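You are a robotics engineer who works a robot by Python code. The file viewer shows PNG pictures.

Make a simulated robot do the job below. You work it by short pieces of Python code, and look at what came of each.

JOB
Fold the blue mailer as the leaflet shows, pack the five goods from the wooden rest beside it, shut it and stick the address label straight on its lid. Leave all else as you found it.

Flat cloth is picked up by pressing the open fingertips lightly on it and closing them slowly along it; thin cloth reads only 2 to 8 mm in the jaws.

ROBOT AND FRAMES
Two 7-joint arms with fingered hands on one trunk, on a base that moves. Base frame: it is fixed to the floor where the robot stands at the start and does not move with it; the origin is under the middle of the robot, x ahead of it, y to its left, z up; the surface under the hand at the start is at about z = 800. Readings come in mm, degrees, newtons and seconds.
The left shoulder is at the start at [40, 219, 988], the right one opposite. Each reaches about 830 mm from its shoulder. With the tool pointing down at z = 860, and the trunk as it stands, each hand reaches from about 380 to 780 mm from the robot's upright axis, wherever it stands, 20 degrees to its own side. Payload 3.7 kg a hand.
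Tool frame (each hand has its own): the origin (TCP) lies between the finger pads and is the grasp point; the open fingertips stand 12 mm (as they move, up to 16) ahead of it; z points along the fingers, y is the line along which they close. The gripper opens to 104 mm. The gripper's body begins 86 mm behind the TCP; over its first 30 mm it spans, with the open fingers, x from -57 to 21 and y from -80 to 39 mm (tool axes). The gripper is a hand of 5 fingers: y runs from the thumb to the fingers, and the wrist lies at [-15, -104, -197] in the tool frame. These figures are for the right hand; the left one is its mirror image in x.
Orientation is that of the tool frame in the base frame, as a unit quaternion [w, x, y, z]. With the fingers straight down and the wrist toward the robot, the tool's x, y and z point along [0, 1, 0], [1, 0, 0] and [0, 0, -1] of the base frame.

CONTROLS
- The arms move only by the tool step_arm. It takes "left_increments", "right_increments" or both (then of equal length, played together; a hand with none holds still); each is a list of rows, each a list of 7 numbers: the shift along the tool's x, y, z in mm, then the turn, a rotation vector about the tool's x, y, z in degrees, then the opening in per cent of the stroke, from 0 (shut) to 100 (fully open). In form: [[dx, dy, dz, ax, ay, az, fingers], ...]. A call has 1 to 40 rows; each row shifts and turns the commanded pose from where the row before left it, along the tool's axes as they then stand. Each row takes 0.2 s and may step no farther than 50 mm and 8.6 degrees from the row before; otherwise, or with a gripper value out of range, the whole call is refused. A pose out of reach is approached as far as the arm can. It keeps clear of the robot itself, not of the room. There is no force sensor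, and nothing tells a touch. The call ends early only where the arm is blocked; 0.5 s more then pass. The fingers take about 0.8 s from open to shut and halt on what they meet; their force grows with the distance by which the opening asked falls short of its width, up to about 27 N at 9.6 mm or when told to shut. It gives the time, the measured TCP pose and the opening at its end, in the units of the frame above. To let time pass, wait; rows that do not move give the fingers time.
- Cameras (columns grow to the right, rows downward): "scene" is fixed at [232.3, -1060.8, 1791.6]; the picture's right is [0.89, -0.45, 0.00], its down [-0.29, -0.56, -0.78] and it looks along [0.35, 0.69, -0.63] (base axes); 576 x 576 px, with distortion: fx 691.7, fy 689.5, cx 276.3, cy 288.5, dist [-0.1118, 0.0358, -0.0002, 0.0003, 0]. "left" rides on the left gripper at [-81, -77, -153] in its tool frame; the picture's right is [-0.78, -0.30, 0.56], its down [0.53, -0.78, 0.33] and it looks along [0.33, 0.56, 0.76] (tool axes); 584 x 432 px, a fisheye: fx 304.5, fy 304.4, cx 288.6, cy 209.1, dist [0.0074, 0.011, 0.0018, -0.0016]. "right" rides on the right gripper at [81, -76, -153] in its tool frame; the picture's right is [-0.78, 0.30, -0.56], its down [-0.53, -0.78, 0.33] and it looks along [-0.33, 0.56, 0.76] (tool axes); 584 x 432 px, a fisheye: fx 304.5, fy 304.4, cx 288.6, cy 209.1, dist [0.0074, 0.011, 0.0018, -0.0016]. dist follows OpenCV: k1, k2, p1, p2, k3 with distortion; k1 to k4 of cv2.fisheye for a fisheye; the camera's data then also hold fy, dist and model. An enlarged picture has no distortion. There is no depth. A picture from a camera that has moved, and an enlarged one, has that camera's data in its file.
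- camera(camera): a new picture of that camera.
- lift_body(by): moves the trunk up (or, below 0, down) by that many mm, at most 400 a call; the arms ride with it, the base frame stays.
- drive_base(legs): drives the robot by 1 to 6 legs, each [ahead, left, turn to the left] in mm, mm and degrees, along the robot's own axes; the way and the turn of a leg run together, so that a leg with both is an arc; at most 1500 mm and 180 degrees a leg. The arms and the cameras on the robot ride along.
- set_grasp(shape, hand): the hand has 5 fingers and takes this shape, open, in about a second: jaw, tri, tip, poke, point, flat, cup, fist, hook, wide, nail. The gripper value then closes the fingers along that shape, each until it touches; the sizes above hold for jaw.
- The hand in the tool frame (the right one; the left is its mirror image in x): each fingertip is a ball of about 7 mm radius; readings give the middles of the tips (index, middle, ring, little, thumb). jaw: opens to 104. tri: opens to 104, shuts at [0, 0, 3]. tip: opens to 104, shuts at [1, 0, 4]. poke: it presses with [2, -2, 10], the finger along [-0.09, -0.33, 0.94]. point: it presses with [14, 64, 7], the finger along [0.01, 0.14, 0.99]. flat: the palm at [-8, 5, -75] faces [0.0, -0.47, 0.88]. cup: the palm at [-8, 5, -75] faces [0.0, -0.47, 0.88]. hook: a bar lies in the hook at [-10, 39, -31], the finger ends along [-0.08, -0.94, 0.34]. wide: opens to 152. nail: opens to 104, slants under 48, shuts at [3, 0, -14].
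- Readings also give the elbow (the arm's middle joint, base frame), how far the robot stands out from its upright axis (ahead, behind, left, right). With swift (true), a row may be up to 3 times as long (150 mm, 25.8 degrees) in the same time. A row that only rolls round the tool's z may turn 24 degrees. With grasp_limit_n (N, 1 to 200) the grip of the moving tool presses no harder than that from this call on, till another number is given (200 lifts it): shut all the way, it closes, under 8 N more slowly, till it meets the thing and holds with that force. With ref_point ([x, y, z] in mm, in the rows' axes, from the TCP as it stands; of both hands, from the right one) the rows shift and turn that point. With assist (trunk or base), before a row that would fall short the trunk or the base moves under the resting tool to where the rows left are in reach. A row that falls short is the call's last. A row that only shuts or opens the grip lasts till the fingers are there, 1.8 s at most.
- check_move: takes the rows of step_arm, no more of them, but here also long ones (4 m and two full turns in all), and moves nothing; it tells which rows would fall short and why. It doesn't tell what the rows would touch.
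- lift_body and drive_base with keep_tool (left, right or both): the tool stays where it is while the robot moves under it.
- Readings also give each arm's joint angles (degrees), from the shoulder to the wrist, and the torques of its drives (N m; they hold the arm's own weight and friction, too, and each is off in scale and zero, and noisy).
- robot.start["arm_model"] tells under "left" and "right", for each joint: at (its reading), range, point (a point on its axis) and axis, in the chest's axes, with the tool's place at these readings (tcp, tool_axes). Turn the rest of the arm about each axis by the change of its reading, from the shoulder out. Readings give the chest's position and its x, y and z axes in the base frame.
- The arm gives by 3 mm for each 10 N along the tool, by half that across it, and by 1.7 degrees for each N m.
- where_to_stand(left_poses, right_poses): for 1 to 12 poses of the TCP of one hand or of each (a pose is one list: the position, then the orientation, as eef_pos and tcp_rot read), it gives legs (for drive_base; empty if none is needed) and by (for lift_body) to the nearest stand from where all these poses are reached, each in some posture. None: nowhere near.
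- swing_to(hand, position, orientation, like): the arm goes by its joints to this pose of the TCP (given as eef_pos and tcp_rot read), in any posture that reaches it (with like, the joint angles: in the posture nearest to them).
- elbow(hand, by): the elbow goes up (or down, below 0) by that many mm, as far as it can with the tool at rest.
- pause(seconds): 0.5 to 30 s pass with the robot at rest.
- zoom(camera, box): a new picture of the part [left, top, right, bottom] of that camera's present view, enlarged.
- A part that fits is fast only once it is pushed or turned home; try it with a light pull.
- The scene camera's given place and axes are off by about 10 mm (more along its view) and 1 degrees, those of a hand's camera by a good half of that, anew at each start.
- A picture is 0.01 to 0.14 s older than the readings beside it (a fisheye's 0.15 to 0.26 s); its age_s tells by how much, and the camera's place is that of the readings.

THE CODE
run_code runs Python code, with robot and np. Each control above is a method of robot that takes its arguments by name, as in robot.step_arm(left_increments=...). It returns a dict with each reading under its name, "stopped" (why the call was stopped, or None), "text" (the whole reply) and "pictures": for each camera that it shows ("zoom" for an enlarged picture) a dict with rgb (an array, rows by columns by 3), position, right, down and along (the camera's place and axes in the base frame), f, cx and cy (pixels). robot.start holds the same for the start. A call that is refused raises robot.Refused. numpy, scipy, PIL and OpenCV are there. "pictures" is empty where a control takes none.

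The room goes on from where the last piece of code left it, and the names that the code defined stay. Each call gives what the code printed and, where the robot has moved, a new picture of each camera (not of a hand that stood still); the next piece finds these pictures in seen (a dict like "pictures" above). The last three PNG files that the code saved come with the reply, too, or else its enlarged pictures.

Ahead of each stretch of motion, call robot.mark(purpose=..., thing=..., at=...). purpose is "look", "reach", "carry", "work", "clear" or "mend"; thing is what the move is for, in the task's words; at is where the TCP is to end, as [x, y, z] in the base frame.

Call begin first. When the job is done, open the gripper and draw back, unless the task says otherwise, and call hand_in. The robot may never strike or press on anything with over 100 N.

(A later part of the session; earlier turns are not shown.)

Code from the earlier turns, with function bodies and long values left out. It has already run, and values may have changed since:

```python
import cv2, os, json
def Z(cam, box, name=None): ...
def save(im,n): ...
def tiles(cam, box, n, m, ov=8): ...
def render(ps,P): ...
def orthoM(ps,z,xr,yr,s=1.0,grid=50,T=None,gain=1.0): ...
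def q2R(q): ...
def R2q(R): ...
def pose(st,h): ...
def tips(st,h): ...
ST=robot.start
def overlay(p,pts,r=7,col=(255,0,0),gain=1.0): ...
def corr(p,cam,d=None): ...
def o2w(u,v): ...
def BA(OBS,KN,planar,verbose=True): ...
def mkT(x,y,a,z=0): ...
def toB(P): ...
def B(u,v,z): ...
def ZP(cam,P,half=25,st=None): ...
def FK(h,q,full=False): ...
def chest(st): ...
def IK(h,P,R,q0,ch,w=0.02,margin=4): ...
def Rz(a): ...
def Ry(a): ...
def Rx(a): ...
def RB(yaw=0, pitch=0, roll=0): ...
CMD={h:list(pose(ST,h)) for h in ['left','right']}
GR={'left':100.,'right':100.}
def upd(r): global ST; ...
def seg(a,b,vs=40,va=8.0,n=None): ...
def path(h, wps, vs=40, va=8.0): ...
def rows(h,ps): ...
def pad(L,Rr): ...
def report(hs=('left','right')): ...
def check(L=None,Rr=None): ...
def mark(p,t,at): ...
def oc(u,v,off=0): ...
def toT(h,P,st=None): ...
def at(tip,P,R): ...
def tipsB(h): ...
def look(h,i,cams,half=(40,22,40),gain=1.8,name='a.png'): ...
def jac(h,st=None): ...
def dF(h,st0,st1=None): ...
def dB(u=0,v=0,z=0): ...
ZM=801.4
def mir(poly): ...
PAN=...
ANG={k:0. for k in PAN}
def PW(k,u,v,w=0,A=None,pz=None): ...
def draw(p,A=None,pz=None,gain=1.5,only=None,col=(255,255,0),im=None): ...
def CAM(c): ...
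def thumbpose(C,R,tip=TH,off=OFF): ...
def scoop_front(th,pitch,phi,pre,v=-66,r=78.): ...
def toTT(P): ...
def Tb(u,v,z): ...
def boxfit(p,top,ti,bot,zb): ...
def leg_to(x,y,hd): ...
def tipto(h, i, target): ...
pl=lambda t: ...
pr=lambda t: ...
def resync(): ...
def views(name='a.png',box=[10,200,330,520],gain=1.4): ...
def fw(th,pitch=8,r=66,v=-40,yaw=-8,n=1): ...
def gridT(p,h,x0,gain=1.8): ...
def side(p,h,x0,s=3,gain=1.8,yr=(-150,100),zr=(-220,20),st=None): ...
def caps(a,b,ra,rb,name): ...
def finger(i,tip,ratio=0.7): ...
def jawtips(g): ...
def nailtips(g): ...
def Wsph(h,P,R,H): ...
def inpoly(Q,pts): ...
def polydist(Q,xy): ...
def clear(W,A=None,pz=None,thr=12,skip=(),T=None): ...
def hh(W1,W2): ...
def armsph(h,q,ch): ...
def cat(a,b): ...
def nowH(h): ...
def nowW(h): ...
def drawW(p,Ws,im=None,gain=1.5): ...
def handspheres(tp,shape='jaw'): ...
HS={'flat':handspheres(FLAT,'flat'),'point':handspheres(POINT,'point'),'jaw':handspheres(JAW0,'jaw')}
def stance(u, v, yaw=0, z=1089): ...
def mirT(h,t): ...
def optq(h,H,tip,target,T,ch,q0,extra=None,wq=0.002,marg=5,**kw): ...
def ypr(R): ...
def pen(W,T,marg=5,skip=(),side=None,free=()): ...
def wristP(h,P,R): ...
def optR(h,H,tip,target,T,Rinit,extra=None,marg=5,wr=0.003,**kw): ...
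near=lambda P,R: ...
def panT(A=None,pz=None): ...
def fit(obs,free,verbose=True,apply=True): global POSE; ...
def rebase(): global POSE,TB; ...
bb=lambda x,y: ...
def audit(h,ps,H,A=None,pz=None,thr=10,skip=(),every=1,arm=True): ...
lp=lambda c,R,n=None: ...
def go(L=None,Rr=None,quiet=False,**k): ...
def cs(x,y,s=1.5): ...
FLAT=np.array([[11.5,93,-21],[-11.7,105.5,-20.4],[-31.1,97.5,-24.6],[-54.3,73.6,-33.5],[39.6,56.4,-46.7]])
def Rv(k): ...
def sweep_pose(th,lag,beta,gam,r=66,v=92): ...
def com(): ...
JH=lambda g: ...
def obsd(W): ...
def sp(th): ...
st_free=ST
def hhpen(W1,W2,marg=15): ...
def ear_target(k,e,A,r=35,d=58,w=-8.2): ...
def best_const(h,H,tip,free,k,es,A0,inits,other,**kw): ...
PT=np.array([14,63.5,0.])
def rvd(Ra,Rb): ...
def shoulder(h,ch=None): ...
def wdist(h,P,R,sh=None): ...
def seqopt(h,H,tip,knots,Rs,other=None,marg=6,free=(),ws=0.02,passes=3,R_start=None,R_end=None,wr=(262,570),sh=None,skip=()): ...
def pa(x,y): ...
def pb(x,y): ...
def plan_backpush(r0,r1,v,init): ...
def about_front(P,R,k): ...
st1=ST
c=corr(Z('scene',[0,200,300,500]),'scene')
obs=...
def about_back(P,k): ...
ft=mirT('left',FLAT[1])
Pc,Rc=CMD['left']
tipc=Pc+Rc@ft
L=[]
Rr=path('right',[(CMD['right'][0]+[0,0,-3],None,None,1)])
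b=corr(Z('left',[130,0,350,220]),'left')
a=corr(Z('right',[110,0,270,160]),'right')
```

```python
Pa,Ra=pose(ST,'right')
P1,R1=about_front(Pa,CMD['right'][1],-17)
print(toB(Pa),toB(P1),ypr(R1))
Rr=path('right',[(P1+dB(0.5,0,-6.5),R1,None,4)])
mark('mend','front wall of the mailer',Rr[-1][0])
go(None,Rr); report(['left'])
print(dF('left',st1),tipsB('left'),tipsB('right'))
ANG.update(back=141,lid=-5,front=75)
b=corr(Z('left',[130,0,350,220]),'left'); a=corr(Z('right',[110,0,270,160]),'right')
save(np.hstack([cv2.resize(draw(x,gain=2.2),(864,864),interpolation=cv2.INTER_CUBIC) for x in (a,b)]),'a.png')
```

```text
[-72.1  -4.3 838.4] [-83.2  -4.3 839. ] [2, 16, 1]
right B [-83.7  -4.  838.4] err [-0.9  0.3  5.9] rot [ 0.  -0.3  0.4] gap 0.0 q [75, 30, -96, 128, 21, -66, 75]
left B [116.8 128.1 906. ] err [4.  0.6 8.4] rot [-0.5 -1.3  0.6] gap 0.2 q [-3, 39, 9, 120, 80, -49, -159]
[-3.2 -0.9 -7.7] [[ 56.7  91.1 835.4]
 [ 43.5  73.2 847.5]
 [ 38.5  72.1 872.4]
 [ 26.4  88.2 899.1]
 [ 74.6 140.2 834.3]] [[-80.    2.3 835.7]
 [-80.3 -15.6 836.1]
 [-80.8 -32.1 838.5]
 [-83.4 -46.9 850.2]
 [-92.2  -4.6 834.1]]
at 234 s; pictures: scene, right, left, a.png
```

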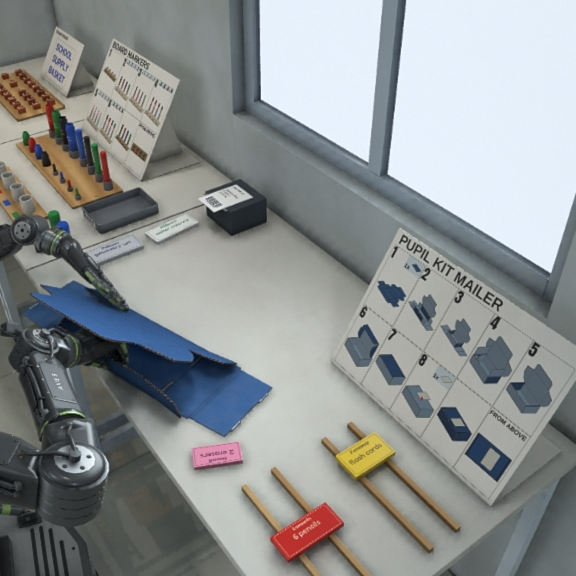

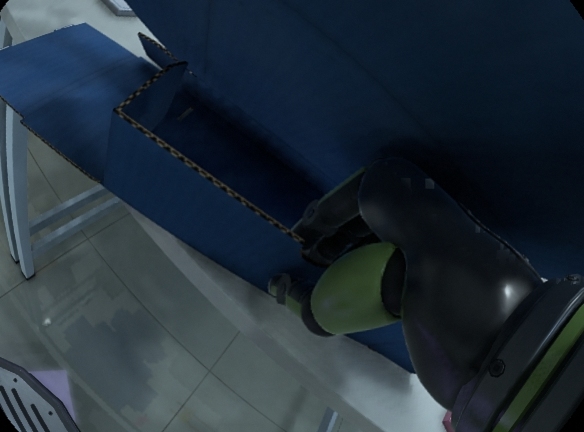

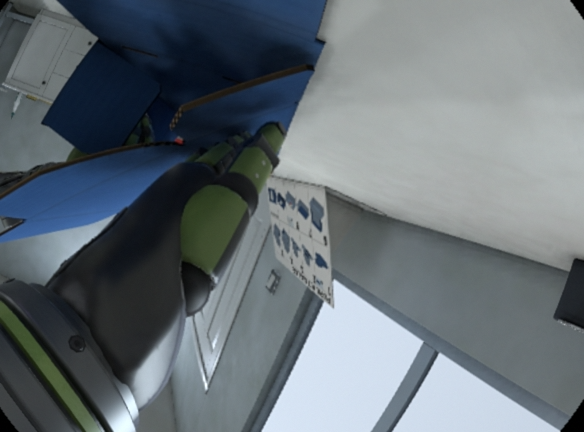

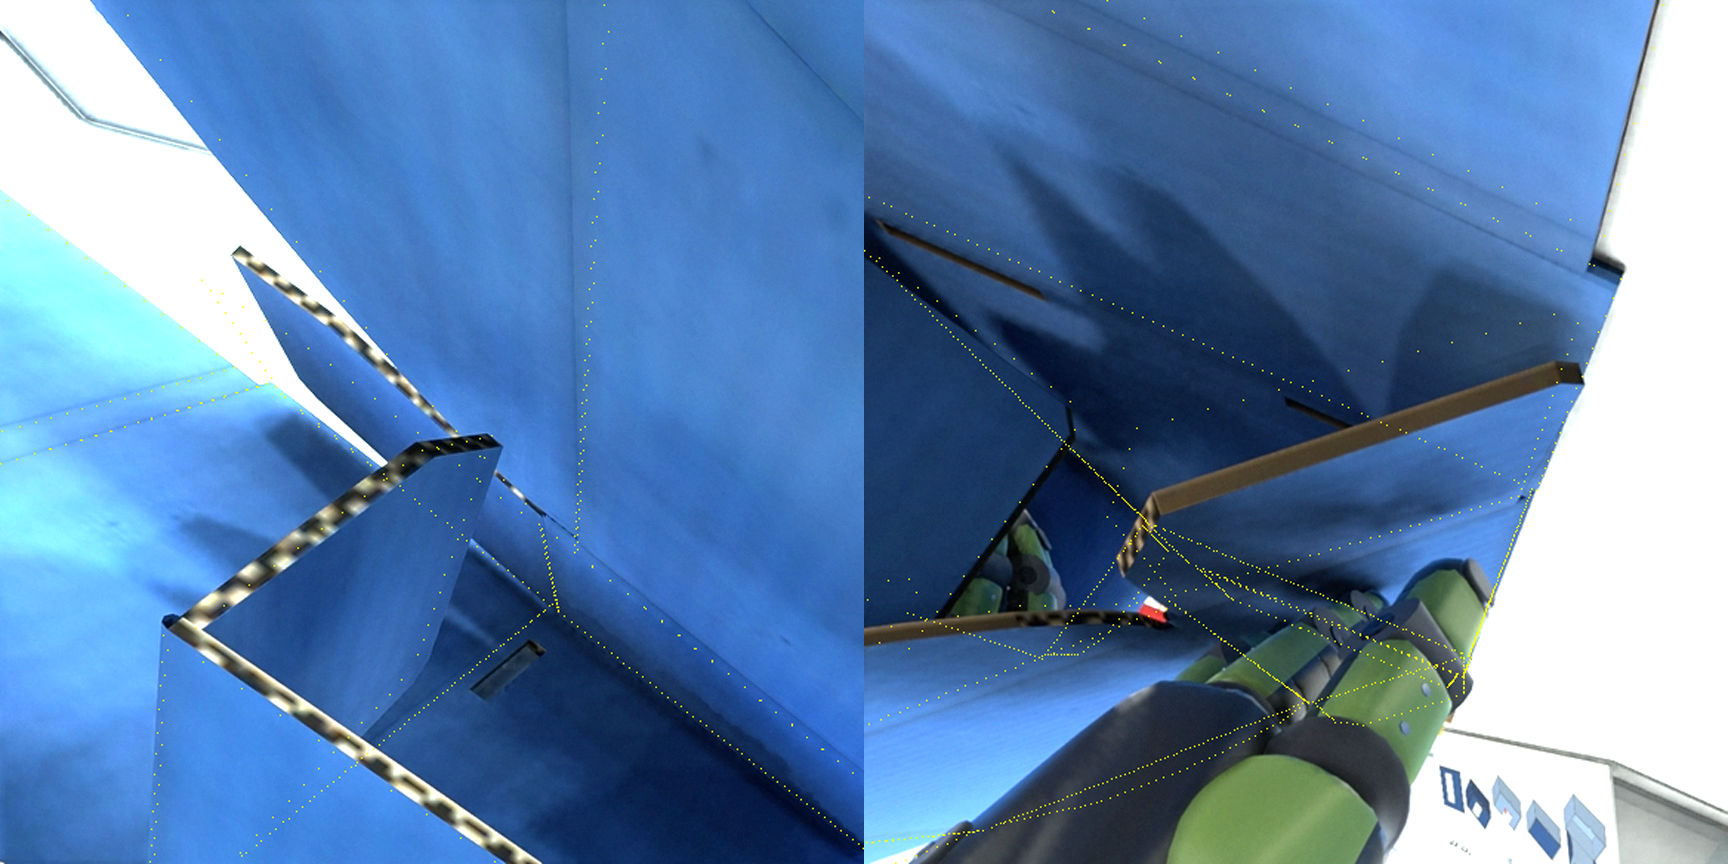

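```python
L=path('left',[(CMD['left'][0]+dB(-1,0,-4),None,None,2)])
mark('mend','back wall of the mailer',L[-1][0])
go(L); print(tipsB('left')[:3])
upd(robot.pause(seconds=25)); report(); print(tipsB('left')[:3],dF('left',st1))
b=corr(Z('left',[130,0,350,220]),'left'); a=corr(Z('right',[110,0,270,160]),'right')
save(np.hstack([cv2.resize(draw(x,gain=2.2),(864,864),interpolation=cv2.INTER_CUBIC) for x in (a,b)]),'a.png')
```

```text
left B [115.9 128.8 902.5] err [4.2 1.4 8.9] rot [-0.7 -1.   0.5] gap 0.2 q [-4, 39, 9, 120, 80, -48, -160]
[[ 55.9  89.3 834.9]
 [ 41.8  73.3 845.8]
 [ 37.4  72.9 869.5]]
left B [114.1 126.4 900.6] err [ 2.4 -1.   7. ] rot [-0.8 -0.7  0.8] gap 0.2 q [-4, 38, 9, 120, 80, -48, -160]
right B [-85.1  -5.7 838.2] err [-2.4 -1.4  5.7] rot [-0.5 -0.5  0.2] gap 0.0 q [75, 30, -96, 128, 20, -67, 75]
[[ 55.4  86.6 832.5]
 [ 40.6  70.  844.4]
 [ 30.8  70.8 866.3]] [-0.8  2.1 -7.9]
at 260 s; pictures: scene, left, a.png
```

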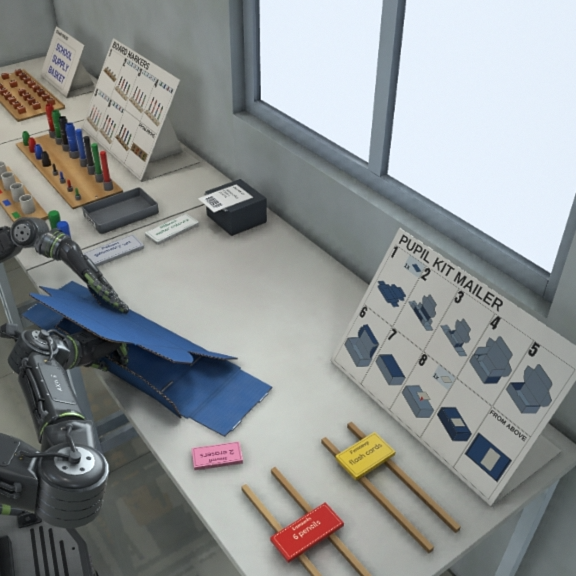

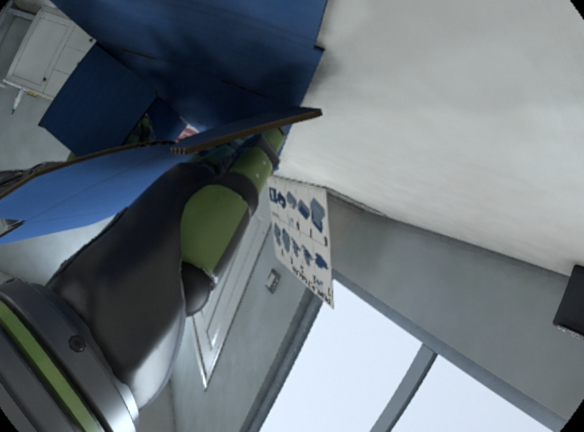

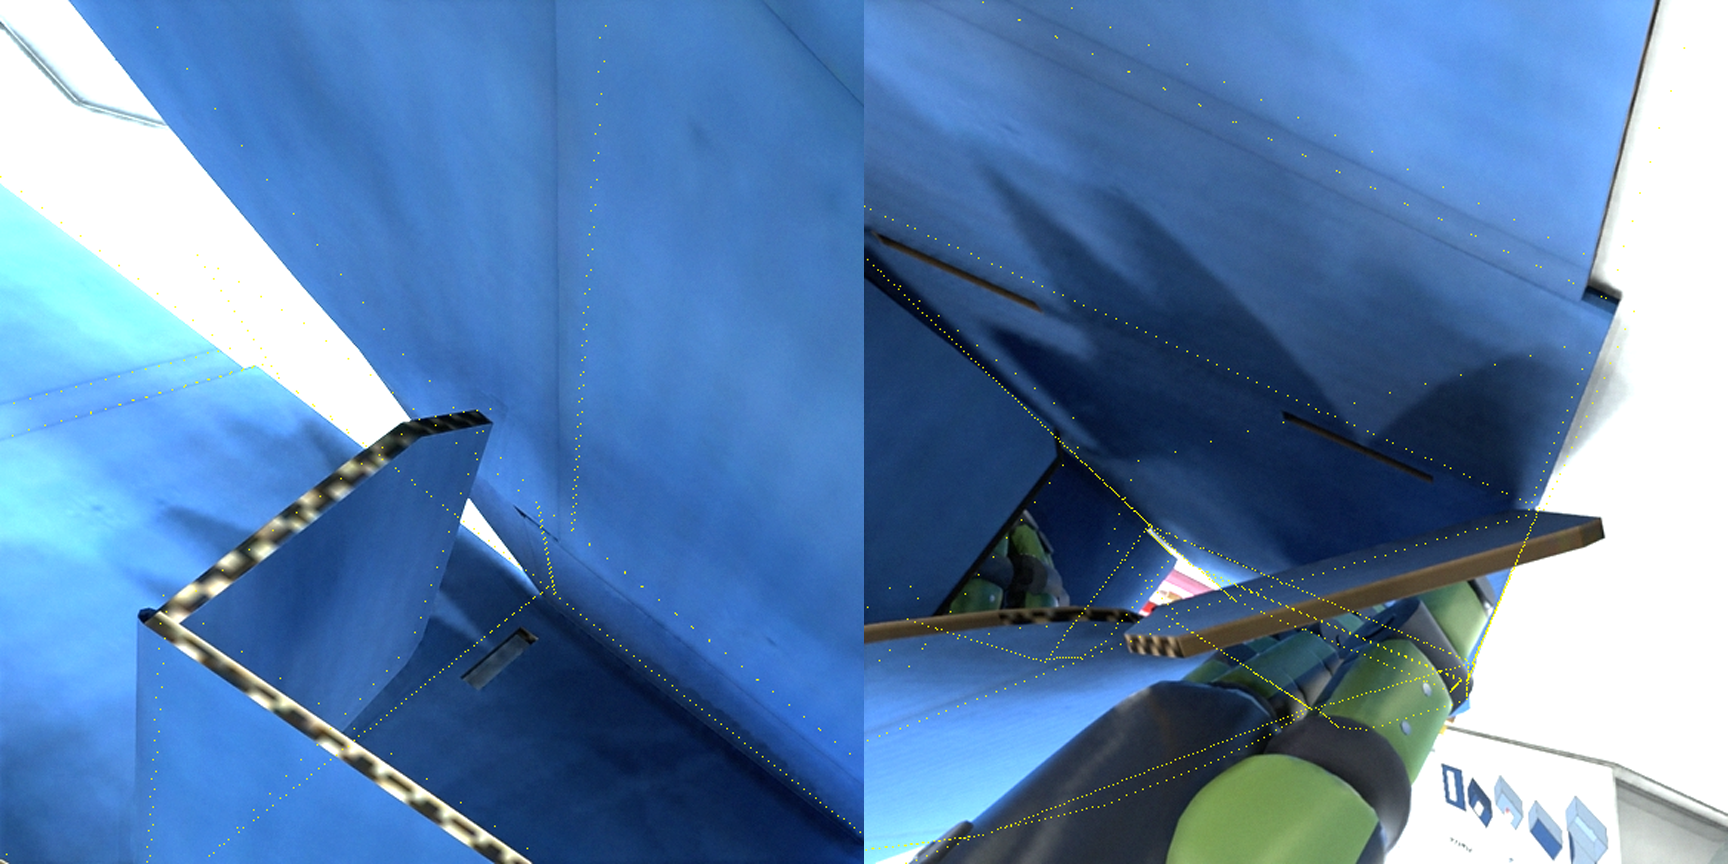

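```python
def sp2(th):
    lag=19 if th<=124 else 19+(th-124)*11/18
    return sweep_pose(th,lag,21,np.interp(th,[56,86],[5,-4]),67,np.interp(th,[76,134],[92,74]))
L=path('left',[(*sp2(t),100) for t in (138,131,124,116,108,100,92,85,78)],vs=30)
audit('left',L[-2:],HS['flat'],dict(ANG,back=80,lid=-3,eBL=-10),thr=15)
mark('mend','back wall of the mailer',L[-1][0])
go(L); print(tipsB('left'))
ANG.update(back=82,lid=-3,eBL=-10)
a,b,c=views(box=[20,170,320,470])
```

```text
0 ik 0 [18, 42, 2, 88, 99, -72, -129] [('back', 'middleT', -5.4), ('eBL', 'thumbT', -3.4), ('lid', 'middle2', -1.5), ('fL', 'middle2', -0.4)]
1 ik 0 [19, 42, 1, 85, 100, -73, -124] [('back', 'middleT', 2.8), ('eBL', 'thumbT', -1.4), ('lid', 'middle2', 6.4), ('fL', 'middle2', 7.2)]
left B [183.2 155.  830.5] err [0.9 0.5 0.1] rot [-0.1 -0.2  0.1] gap 96.1 q [19, 43, 0, 85, 101, -72, -124]
[[ 96.  109.1 846.8]
 [101.2  91.2 864.9]
 [117.   91.6 883.5]
 [137.  107.9 904.3]
 [ 99.3 159.7 832.8]]
at 262 s; pictures: scene, left, a.png
```

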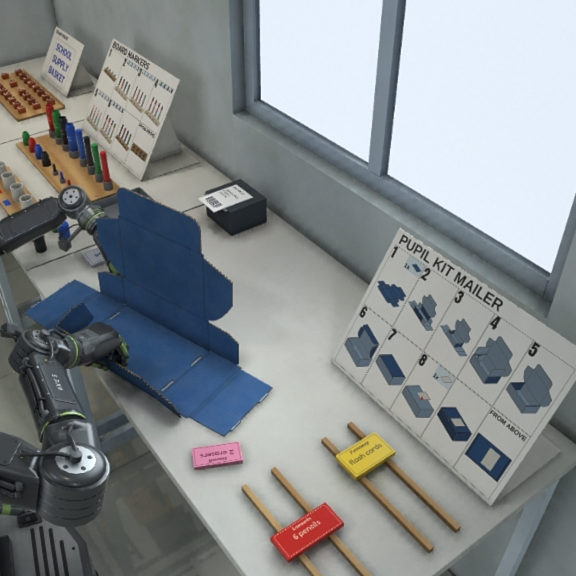

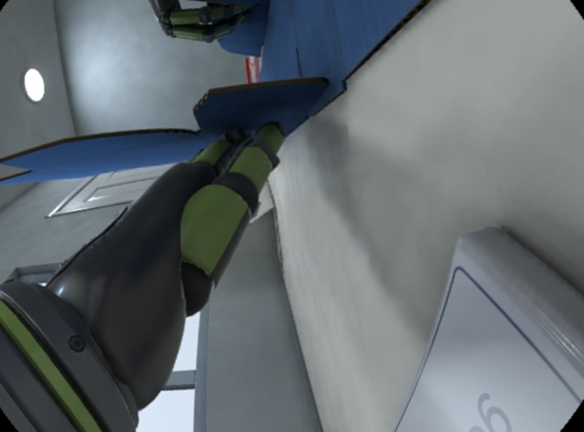

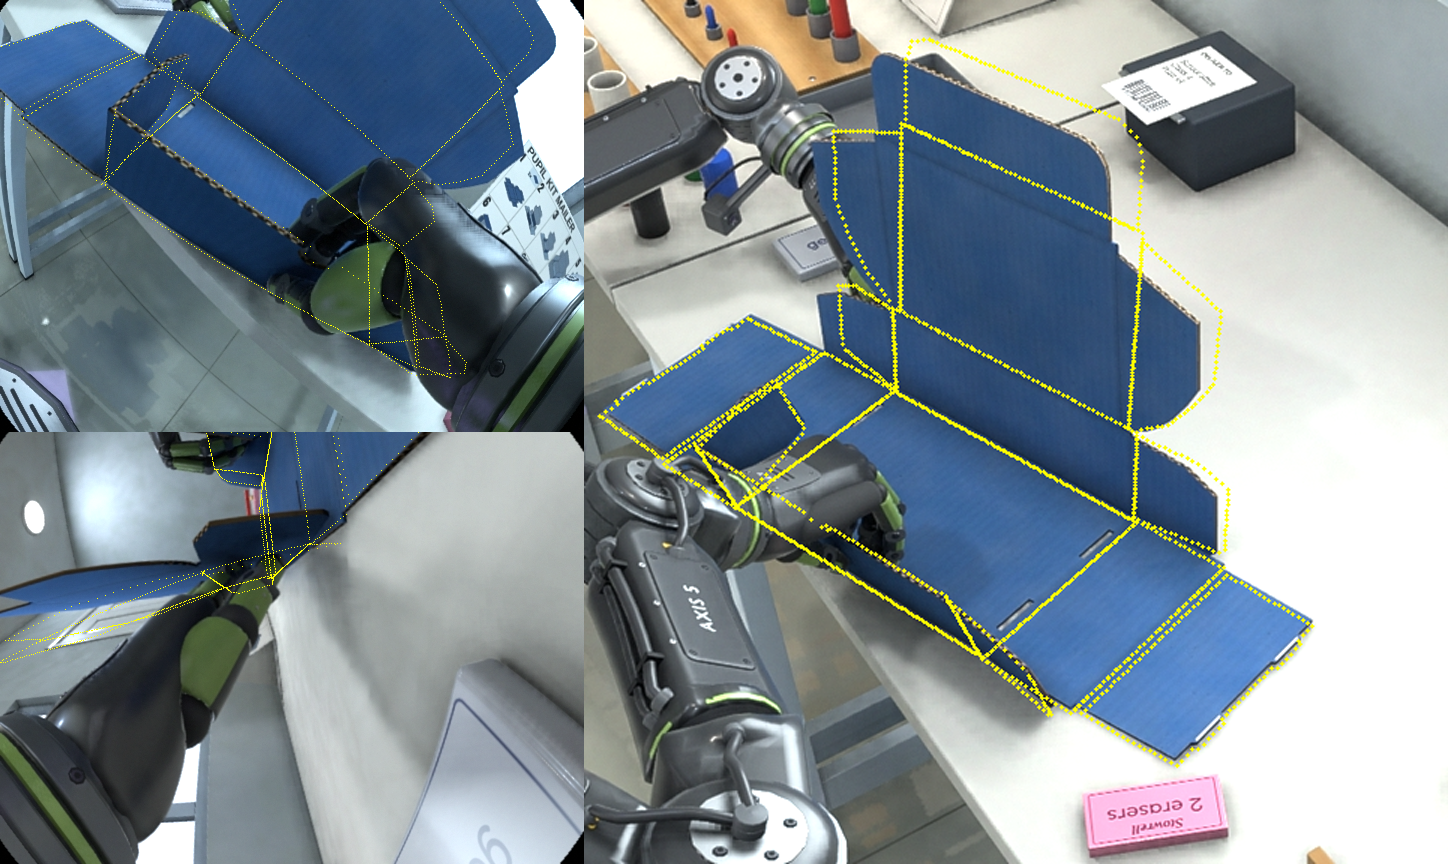

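```python
obs=[(c,cs(876,142),'lid',(313.7,113)),(c,cs(1117,245),'lid',(313.7,-113)),(c,cs(1200,322),'fR',(282.5,-182)),(c,cs(815,142),'fL',(282.5,182)),(c,cs(1217,496),'eBR',(140,-196)),(c,cs(818,295),'eBL',(140,196))]
fit(obs,['back','lid','eBL','eBR'],apply=False)
b=corr(Z('left',[160,30,360,230]),'left'); c=ZP('scene',B(80,130,850),30)
ANG.update(back=85,lid=0,eBL=3,eBR=-1)
save(np.hstack([cv2.resize(draw(x,gain=2.0),(864,864),interpolation=cv2.INTER_CUBIC) for x in (c,b)]),'a.png')
```

```text
{'back': 76.9, 'lid': 13.9, 'eBL': 10.0, 'eBR': 5.3} res [4.1 2.5 2.3 0.7 0.8 0.4]
at 262 s; pictures: a.png
```

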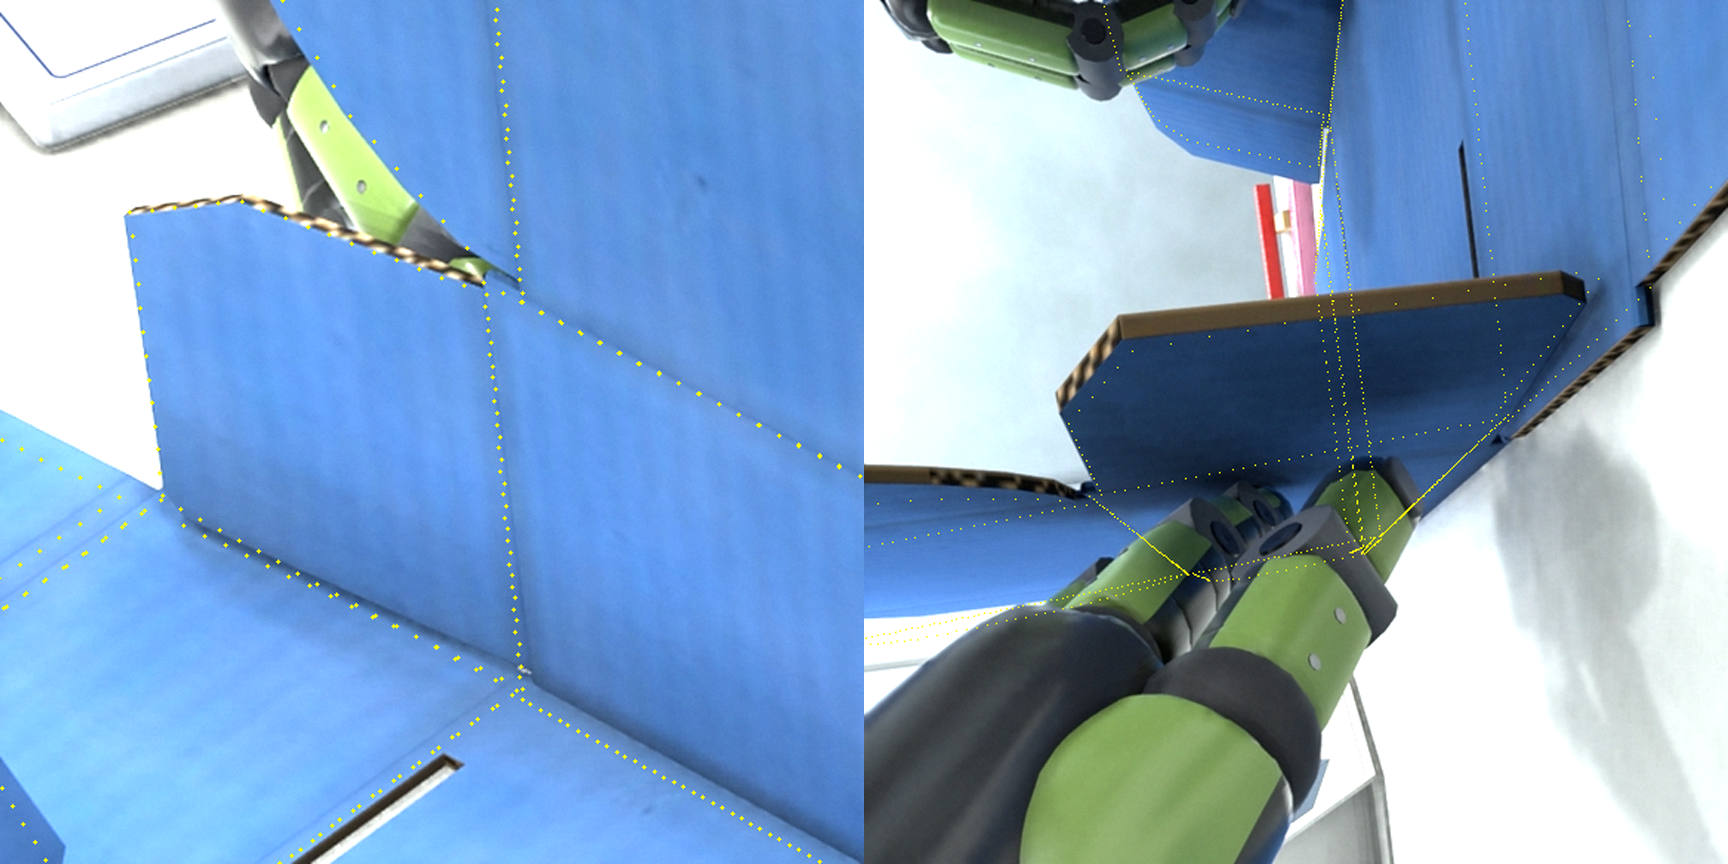

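```python
ANG.update(back=85.5,lid=1,eBL=4,eBR=0); Ar=dict(ANG); WR=nowW('right')
esB=[-6,15,35,55,75,95,113,130,145]
KB=[];AB=[]
for e in esB:
    tg,A=ear_target('eBL',e,dict(Ar,back=np.interp(e,[0,35,90,150],[85.5,89,87,85])),r=np.interp(e,[15,95],[36,15]),d=57)
    if e<1: A['eBL']=4
    KB.append((tg,panT(A))); AB.append(A)
psB,cs_=seqopt('left',HS['point'],PT,KB,[RB(-118+e*0.15,16,20) for e in esB],WR,free=('indexT','index3'),R_start=CMD['left'][1],ws=0.04,passes=5,marg=7)
print(cs_,[ypr(p[1]) for p in psB],ypr(CMD['left'][1]))
audit('left',psB,HS['point'],AB,thr=14)
for d in ((45,15,20),(55,10,25),(60,20,25)):
    Pst=psB[0][0]+dB(*d); Rst=psB[0][1]
    print(d,[(nm,clear(Wsph('left',Pst,Rst,H),Ar,thr=15)) for nm,H in (('flat',HS['flat']),('point',HS['point']),('j0',JH(0)),('j50',JH(50)))])
```

```text
[0.0, 3.0, 0.0, 0.0, 0.0, 0.0, 0.0, 0.0, 0.0] [[-125, 15, 39], [-124, 23, 29], [-118, 22, 26], [-113, 20, 24], [-108, 19, 23], [-104, 18, 23], [-100, 18, 24], [-95, 19, 26], [-91, 19, 28]] [-127, 12, 53]
0 ik 0 [14, 51, 4, 88, 107, -80, -113] [('eBL', 'index2', 9.7)]
1 ik 0 [18, 50, -1, 81, 111, -88, -108] [('eBL', 'indexT', 0.9)]
2 ik 0 [8, 51, 4, 93, 109, -79, -98] [('eBL', 'indexT', 0.9)]
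3 ik 0 [1, 51, 8, 102, 104, -72, -90] [('eBL', 'indexT', 0.8)]
4 ik 0 [-3, 50, 8, 109, 99, -67, -81] [('eBL', 'indexT', 0.6)]
5 ik 0 [-4, 49, 6, 114, 91, -62, -73] [('floor', 'indexT', 10.2), ('eBL', 'indexT', 0.5), ('oL', 'indexT', 10.2), ('table', 'indexT', 12.2)]
6 ik 0 [-4, 47, 4, 117, 83, -58, -66] [('floor', 'indexT', 10.7), ('eBL', 'indexT', 0.3), ('fL', 'palm', 11.7), ('table', 'indexT', 12.7)]
7 ik 0 [-4, 44, 3, 120, 75, -56, -60] [('floor', 'indexT', 10.7), ('eBL', 'indexT', 0.2), ('fL', 'palm', 10.3), ('table', 'indexT', 12.7)]
8 ik 0 [-3, 41, 2, 121, 66, -54, -56] [('floor', 'indexT', 10.4), ('back', 'ring1', 8.9), ('eBL', 'indexT', 0.0), ('fL', 'little1', 6.9), ('table', 'indexT', 12.4)]
(45, 15, 20) [('flat', []), ('point', []), ('j0', []), ('j50', [])]
(55, 10, 25) [('flat', []), ('point', []), ('j0', []), ('j50', [])]
(60, 20, 25) [('flat', []), ('point', []), ('j0', []), ('j50', [])]
at 262 s; pictures: none, as the robot has not moved
```

```python
Pst=psB[0][0]+dB(45,15,20); Rst=psB[0][1]
L0=path('left',[(Pst,Rst,100)],vs=25)
audit('left',L0,HS['flat'],Ar,thr=30)
L=seg((Pst,Rst,100),psB[0],22,7)
cur=psB[0]
for p in psB[1:]: L+=seg(cur,p,20,7); cur=p
L=[(p[0]+[0,0,-0.7],p[1],100) for p in L]
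print(len(L)); audit('left',L,HS['point'],dict(Ar,eBL=200),thr=35,every=3,skip=tuple(PAN)+('table',))
```

```text
0 ik 0 [20, 45, 0, 83, 103, -75, -122] [('back', 'indexT', 12.2), ('eBL', 'indexT', 11.7), ('lid', 'middleT', 13.9), ('fL', 'middleT', 14.7), ('caps', 'cam', 27.8)]
1 ik 0 [22, 48, 0, 81, 104, -79, -120] [('back', 'middleT', 18.5), ('eBL', 'indexT', 16.3), ('lid', 'middleT', 21.2), ('fL', 'middleT', 17.9), ('caps', 'cam', 15.9)]
2 ik 0 [23, 50, 0, 78, 106, -82, -118] [('eBL', 'indexT', 20.9), ('fL', 'middleT', 22.7), ('caps', 'cam', 16.4)]
3 ik 0 [25, 52, 0, 75, 107, -86, -117] [('eBL', 'indexT', 27.4), ('fL', 'middleT', 28.9), ('caps', 'cam', 28.3)]
15
0 ik 0 [21, 52, 1, 79, 107, -84, -115] [('caps', 'cam', 21.1)]
3 ik 0 [16, 51, 2, 84, 109, -84, -111] [('geometry', 'thumb1', 29.7), ('caps', 'cam', 15.5)]
6 ik 0 [8, 51, 4, 93, 109, -79, -99] [('geometry', 'thumb0', 29.9)]
9 ik 0 [-1, 51, 7, 105, 102, -69, -86] []
12 ik 0 [-4, 48, 4, 117, 84, -58, -66] []
14 ik 0 [-3, 42, 1, 121, 67, -53, -55] []
at 262 s; pictures: none, as the robot has not moved
```

```python
mark('reach','left back ear of the mailer',Pst)
go(L0,quiet=True)
upd(robot.set_grasp(shape='point',hand='left')); GR['left']=100
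mark('work','left back ear of the mailer',L[-1][0])
go(L); print(tipsB('left')[0],toTT(ST['left_elbow']))
ANG.update(AB[-1])
c=ZP('scene',B(60,100,850),36); a=ZP('right',B(60,100,840),70)
save(np.hstack([cv2.resize(draw(x,gain=2.0),(864,864),interpolation=cv2.INTER_CUBIC) for x in (c,a)]),'a.png')
```

```text
left B [ 63.5 137.5 807.3] err [-1.4 -0.5  0.3] rot [ 0.  -0.2  0.1] gap 0.0 q [-3, 46, -2, 122, 66, -50, -52]
[ 40.2  78.8 818.7] [-410.4  464.3  869. ]
at 268 s; pictures: scene, left, a.png
```

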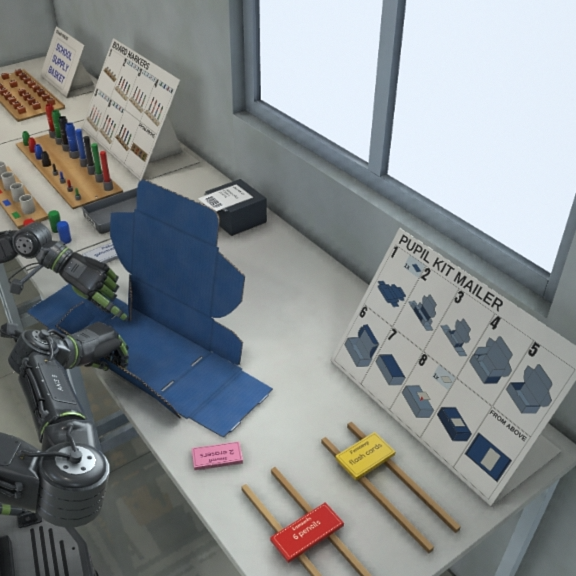

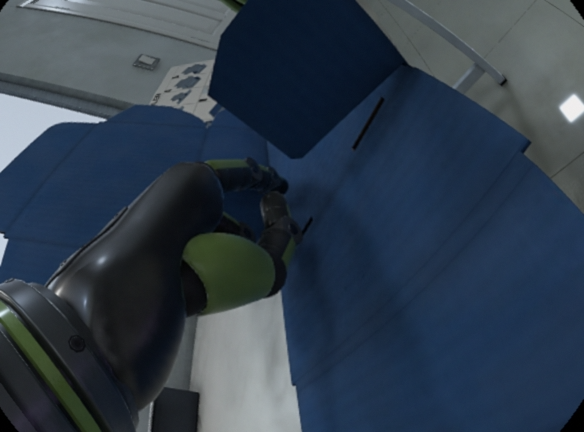

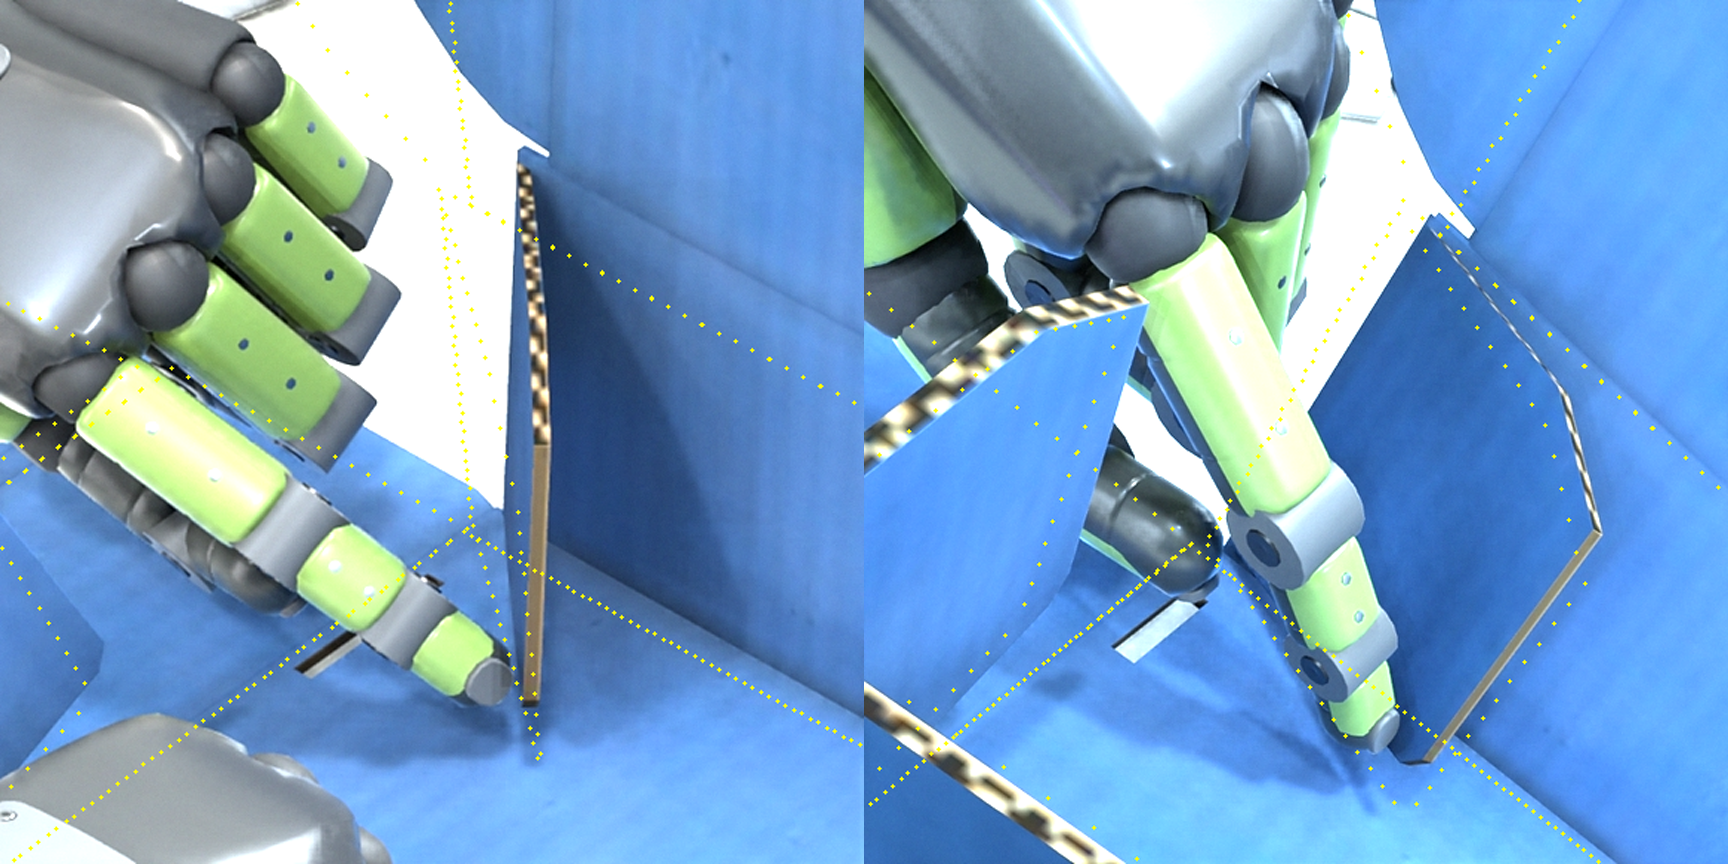

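```python
def pc0(x,y): return (x*576/864,y*576/864)
c2=corr(Z('scene',[0,240,300,460]),'scene')
obs=[(c,pc0(523,150),'back',(158,121)),(c,pc0(502,510),'floor',(79.5,122)),(c,pc0(542,443),'eBL',(140,196)),(c,pc0(531,704),'eBL',(86,196)),(c,pc0(103,643),'eFL',(-86,196)),
(a,pb(1434,217),'back',(158,121)),(a,pb(1598,533),'eBL',(140,196)),(a,pb(1566,397),'eBL',(152.3,171)),(a,pb(1428,762),'eBL',(86,196)),(a,pb(1143,297),'eFL',(-140,196)),(a,pb(1058,590),'eFL',(-86,196))]
A_,pz_=fit(obs,['back','eBL','front','eFL','u','v','yaw'],apply=True)
save(cv2.resize(draw(c2,gain=1.5),None,fx=2,fy=2,interpolation=cv2.INTER_CUBIC),'a.png'); print(tipsB('right'))
```

```text
{'back': 76.6, 'eBL': 142.1, 'front': 72.1, 'eFL': 91.3, 'u': 0.1, 'v': 3.2, 'yaw': -3.3} res [0.2 1.3 1.3 0.9 2.  1.9 1.1 1.7 0.7 0.6 1.9]
[[-79.2   1.6 836. ]
 [-78.6 -15.4 834.2]
 [-78.6 -32.  836.9]
 [-84.3 -48.6 849.5]
 [-90.9  -5.5 832.3]]
at 268 s; pictures: a.png
```

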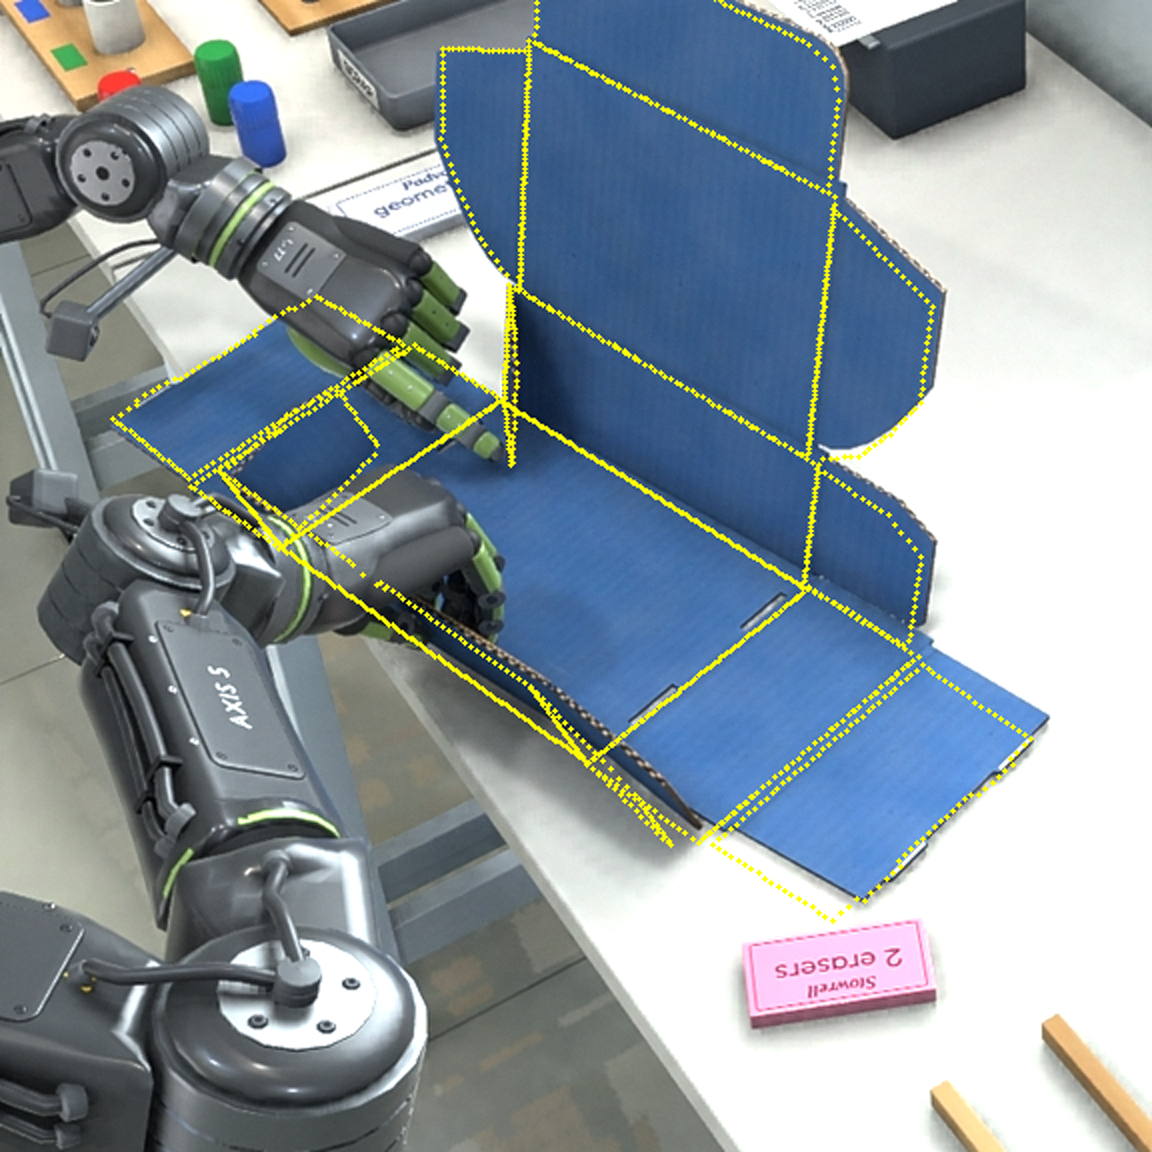

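```python
obs+=[(c2,(1049/2,717/2),'iR',(73.6,-285.5)),(c2,(862/2,898/2),'iR',(-73.6,-285.5)),(c2,(933/2,641/2),'oR',(80.5,-202.5))]
fit(obs,['back','eBL','front','eFL','u','v','yaw']); rebase()
upd(robot.pause(seconds=14))
Ar=dict(ANG,eBL=86,back=83)
L=[]
for e,i in ((128,7),(110,6),(92,5),(72,4)):
    tg,A=ear_target('eBL',e,dict(ANG,back=np.interp(e,[90,140],[84,78])),r=np.interp(e,[70,130],[26,15]),d=57)
    L.append((at(mirT('left',PT),tg,psB[i][1]),psB[i][1],100))
L=path('left',L,vs=25)
mark('clear','left back ear of the mailer',L[-1][0])
go(L)
ANG.update(Ar)
c=ZP('scene',B(60,100,850),36); a=ZP('right',B(60,100,840),70)
save(np.hstack([cv2.resize(draw(x,gain=2.0),(864,864),interpolation=cv2.INTER_CUBIC) for x in (c,a)]),'a.png')
```

```text
{'back': 77.1, 'eBL': 140.1, 'front': 72.2, 'eFL': 88.3, 'u': 5.2, 'v': -0.0, 'yaw': -1.0} res [0.7 1.  0.8 0.7 1.7 2.4 1.4 2.2 0.6 0.7 2.3 1.5 3.  0.1]
left B [ 69.3 196.3 818.9] err [ 0.6 -0.6  0.5] rot [-0.1 -0.2  0.1] gap 96.1 q [0, 54, 5, 107, 102, -64, -81]
at 284 s; pictures: scene, left, a.png
```

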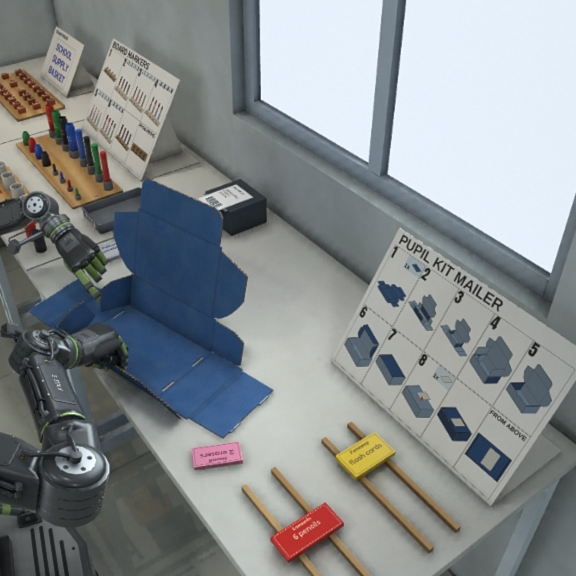

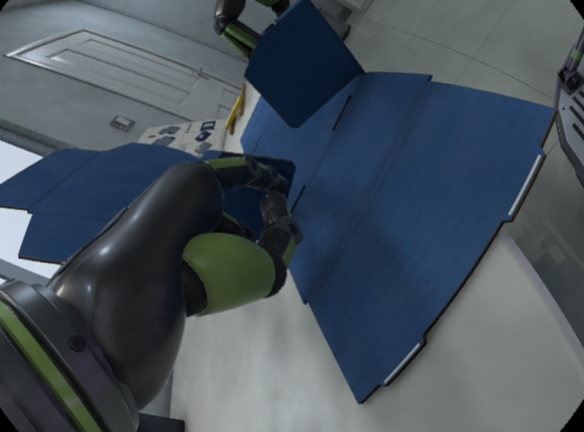

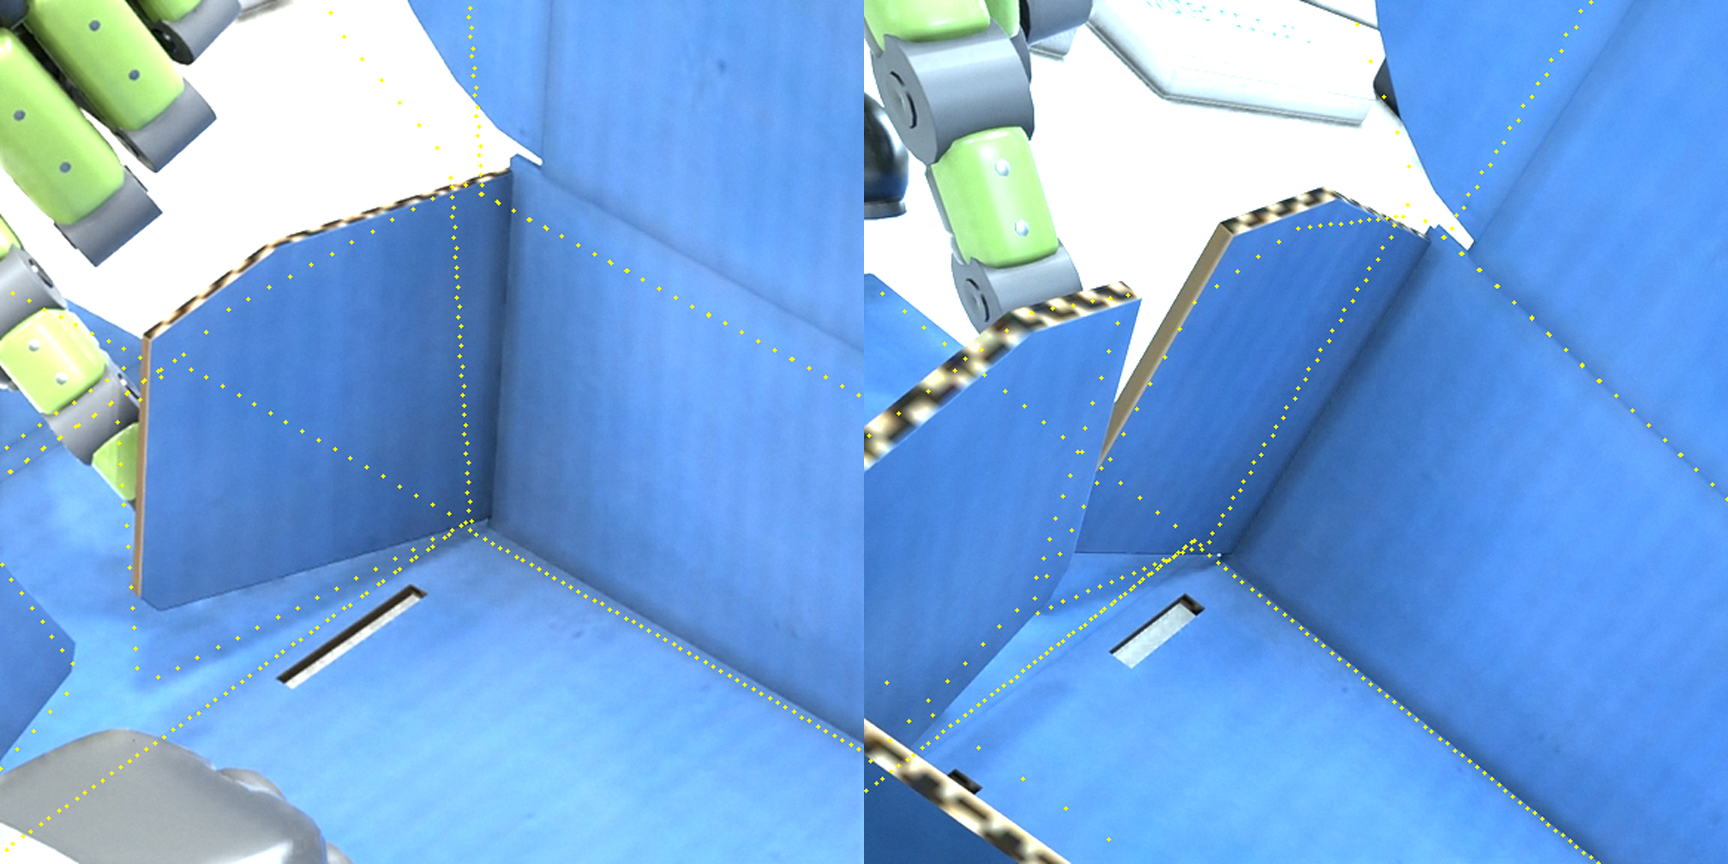

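```python
obs=[(c,pc0(515,157),'back',(158,121)),(c,pc0(490,524),'floor',(79.5,121)),(c,pc0(147,337),'eBL',(140,196)),(c,pc0(270,246),'eBL',(152.3,171)),(c,pc0(138,594),'eBL',(86,196)),(c,pc0(75,644),'eFL',(-86,196)),
(a,pb(1435,229),'back',(158,121)),(a,pb(1227,227),'eBL',(140,196)),(a,pb(1331,190),'eBL',(152.3,171)),(a,pb(1222,558),'floor',(79.5,121)),(a,pb(1132,290),'eFL',(-140,196)),(a,pb(1061,578),'eFL',(-86,196))]
c2=corr(Z('scene',[0,240,300,460]),'scene')
obs+=[(c2,(1049/2,717/2),'iR',(73.6,-285.5)),(c2,(862/2,898/2),'iR',(-73.6,-285.5))]
fit(obs,['back','eBL','front','eFL','u','v','yaw']); rebase()
save(cv2.resize(draw(c2,gain=1.5),None,fx=2,fy=2,interpolation=cv2.INTER_CUBIC),'a.png')
Ar=dict(ANG); WR=nowW('right'); print(tipsB('left')[0],ypr(CMD['left'][1]))
K=[];AA=[]
for tg in (B(70,152,835),B(105,140,848),B(112,118,853)):
    K.append((tg,panT(Ar))); AA.append(Ar)
for th in (72,82,91):
    A=dict(Ar,back=th,lid=0); tg=PW('back',79.5+56,106,-8.2,A)
    if th<Ar['back']: A['back']=Ar['back']
    K.append((tg,panT(A))); AA.append(A)
for init in ([RB(-112,20,20)]*6,[RB(-105,25,0),RB(-105,28,-10)]+[RB(-105,30,-20)]*4):
    ps,cs_=seqopt('left',HS['point'],PT,K,init,WR,free=('indexT','index3'),R_start=CMD['left'][1],ws=0.03,passes=5,marg=6)
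    print(cs_,[ypr(p[1]) for p in ps])
    for p,A in zip(ps,AA): print(clear(Wsph('left',p[0],p[1],HS['point']),A,thr=14),np.round(toTT(wristP('left',p[0],p[1]))))
```

```text
{'back': 75.6, 'eBL': 81.1, 'front': 69.6, 'eFL': 87.9, 'u': 1.7, 'v': -1.8, 'yaw': -0.5} res [0.5 0.6 0.5 0.7 1.3 1.1 2.3 1.3 1.3 1.4 1.1 2.2 3.6 4.1]
[ 27.9 148.6 833.6] [-107, 19, 23]
[0.0, 0.0, 0.0, 0.0, 0.6, 0.0] [[-110, 20, 20], [-114, 21, 18], [-117, 23, 14], [-122, 25, 11], [-125, 27, 8], [-125, 27, 7]]
[] [-72. 398. 965.]
[] [-13. 398. 974.]
[('back', 'indexT', 11.4), ('eBL', 'index3', 11.4)] [ 23. 380. 971.]
[('back', 'indexT', 4.4), ('eBL', 'index2', 6.6), ('lid', 'index2', 10.4), ('fL', 'index2', 10.0)] [ 46. 364. 962.]
[('back', 'indexT', 0.9), ('eBL', 'index3', 5.8), ('lid', 'index2', 10.0), ('fL', 'index2', 11.0)] [ 60. 358. 957.]
[('back', 'indexT', 0.9), ('eBL', 'index3', 6.9), ('lid', 'index2', 11.9), ('fL', 'index2', 13.3)] [ 52. 355. 959.]
[0.0, 0.0, 0.0, 0.0, 0.2, 0.0] [[-106, 22, 12], [-106, 24, 3], [-106, 26, -5], [-107, 27, -11], [-108, 29, -16], [-108, 29, -16]]
[] [-69. 401. 959.]
[] [-12. 404. 962.]
[('back', 'indexT', 11.3), ('eBL', 'indexT', 11.4)] [ 15. 390. 954.]
[('back', 'indexT', 4.4), ('eBL', 'index2', 7.2), ('lid', 'index2', 11.9), ('fL', 'index2', 11.9)] [ 24. 378. 943.]
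[('back', 'indexT', 0.8), ('eBL', 'index3', 5.7), ('lid', 'index2', 11.2), ('fL', 'index2', 12.5)] [ 28. 377. 934.]
[('back', 'indexT', 0.7), ('eBL', 'index3', 6.6), ('lid', 'index2', 12.8)] [ 19. 374. 938.]
at 284 s; pictures: a.png
```

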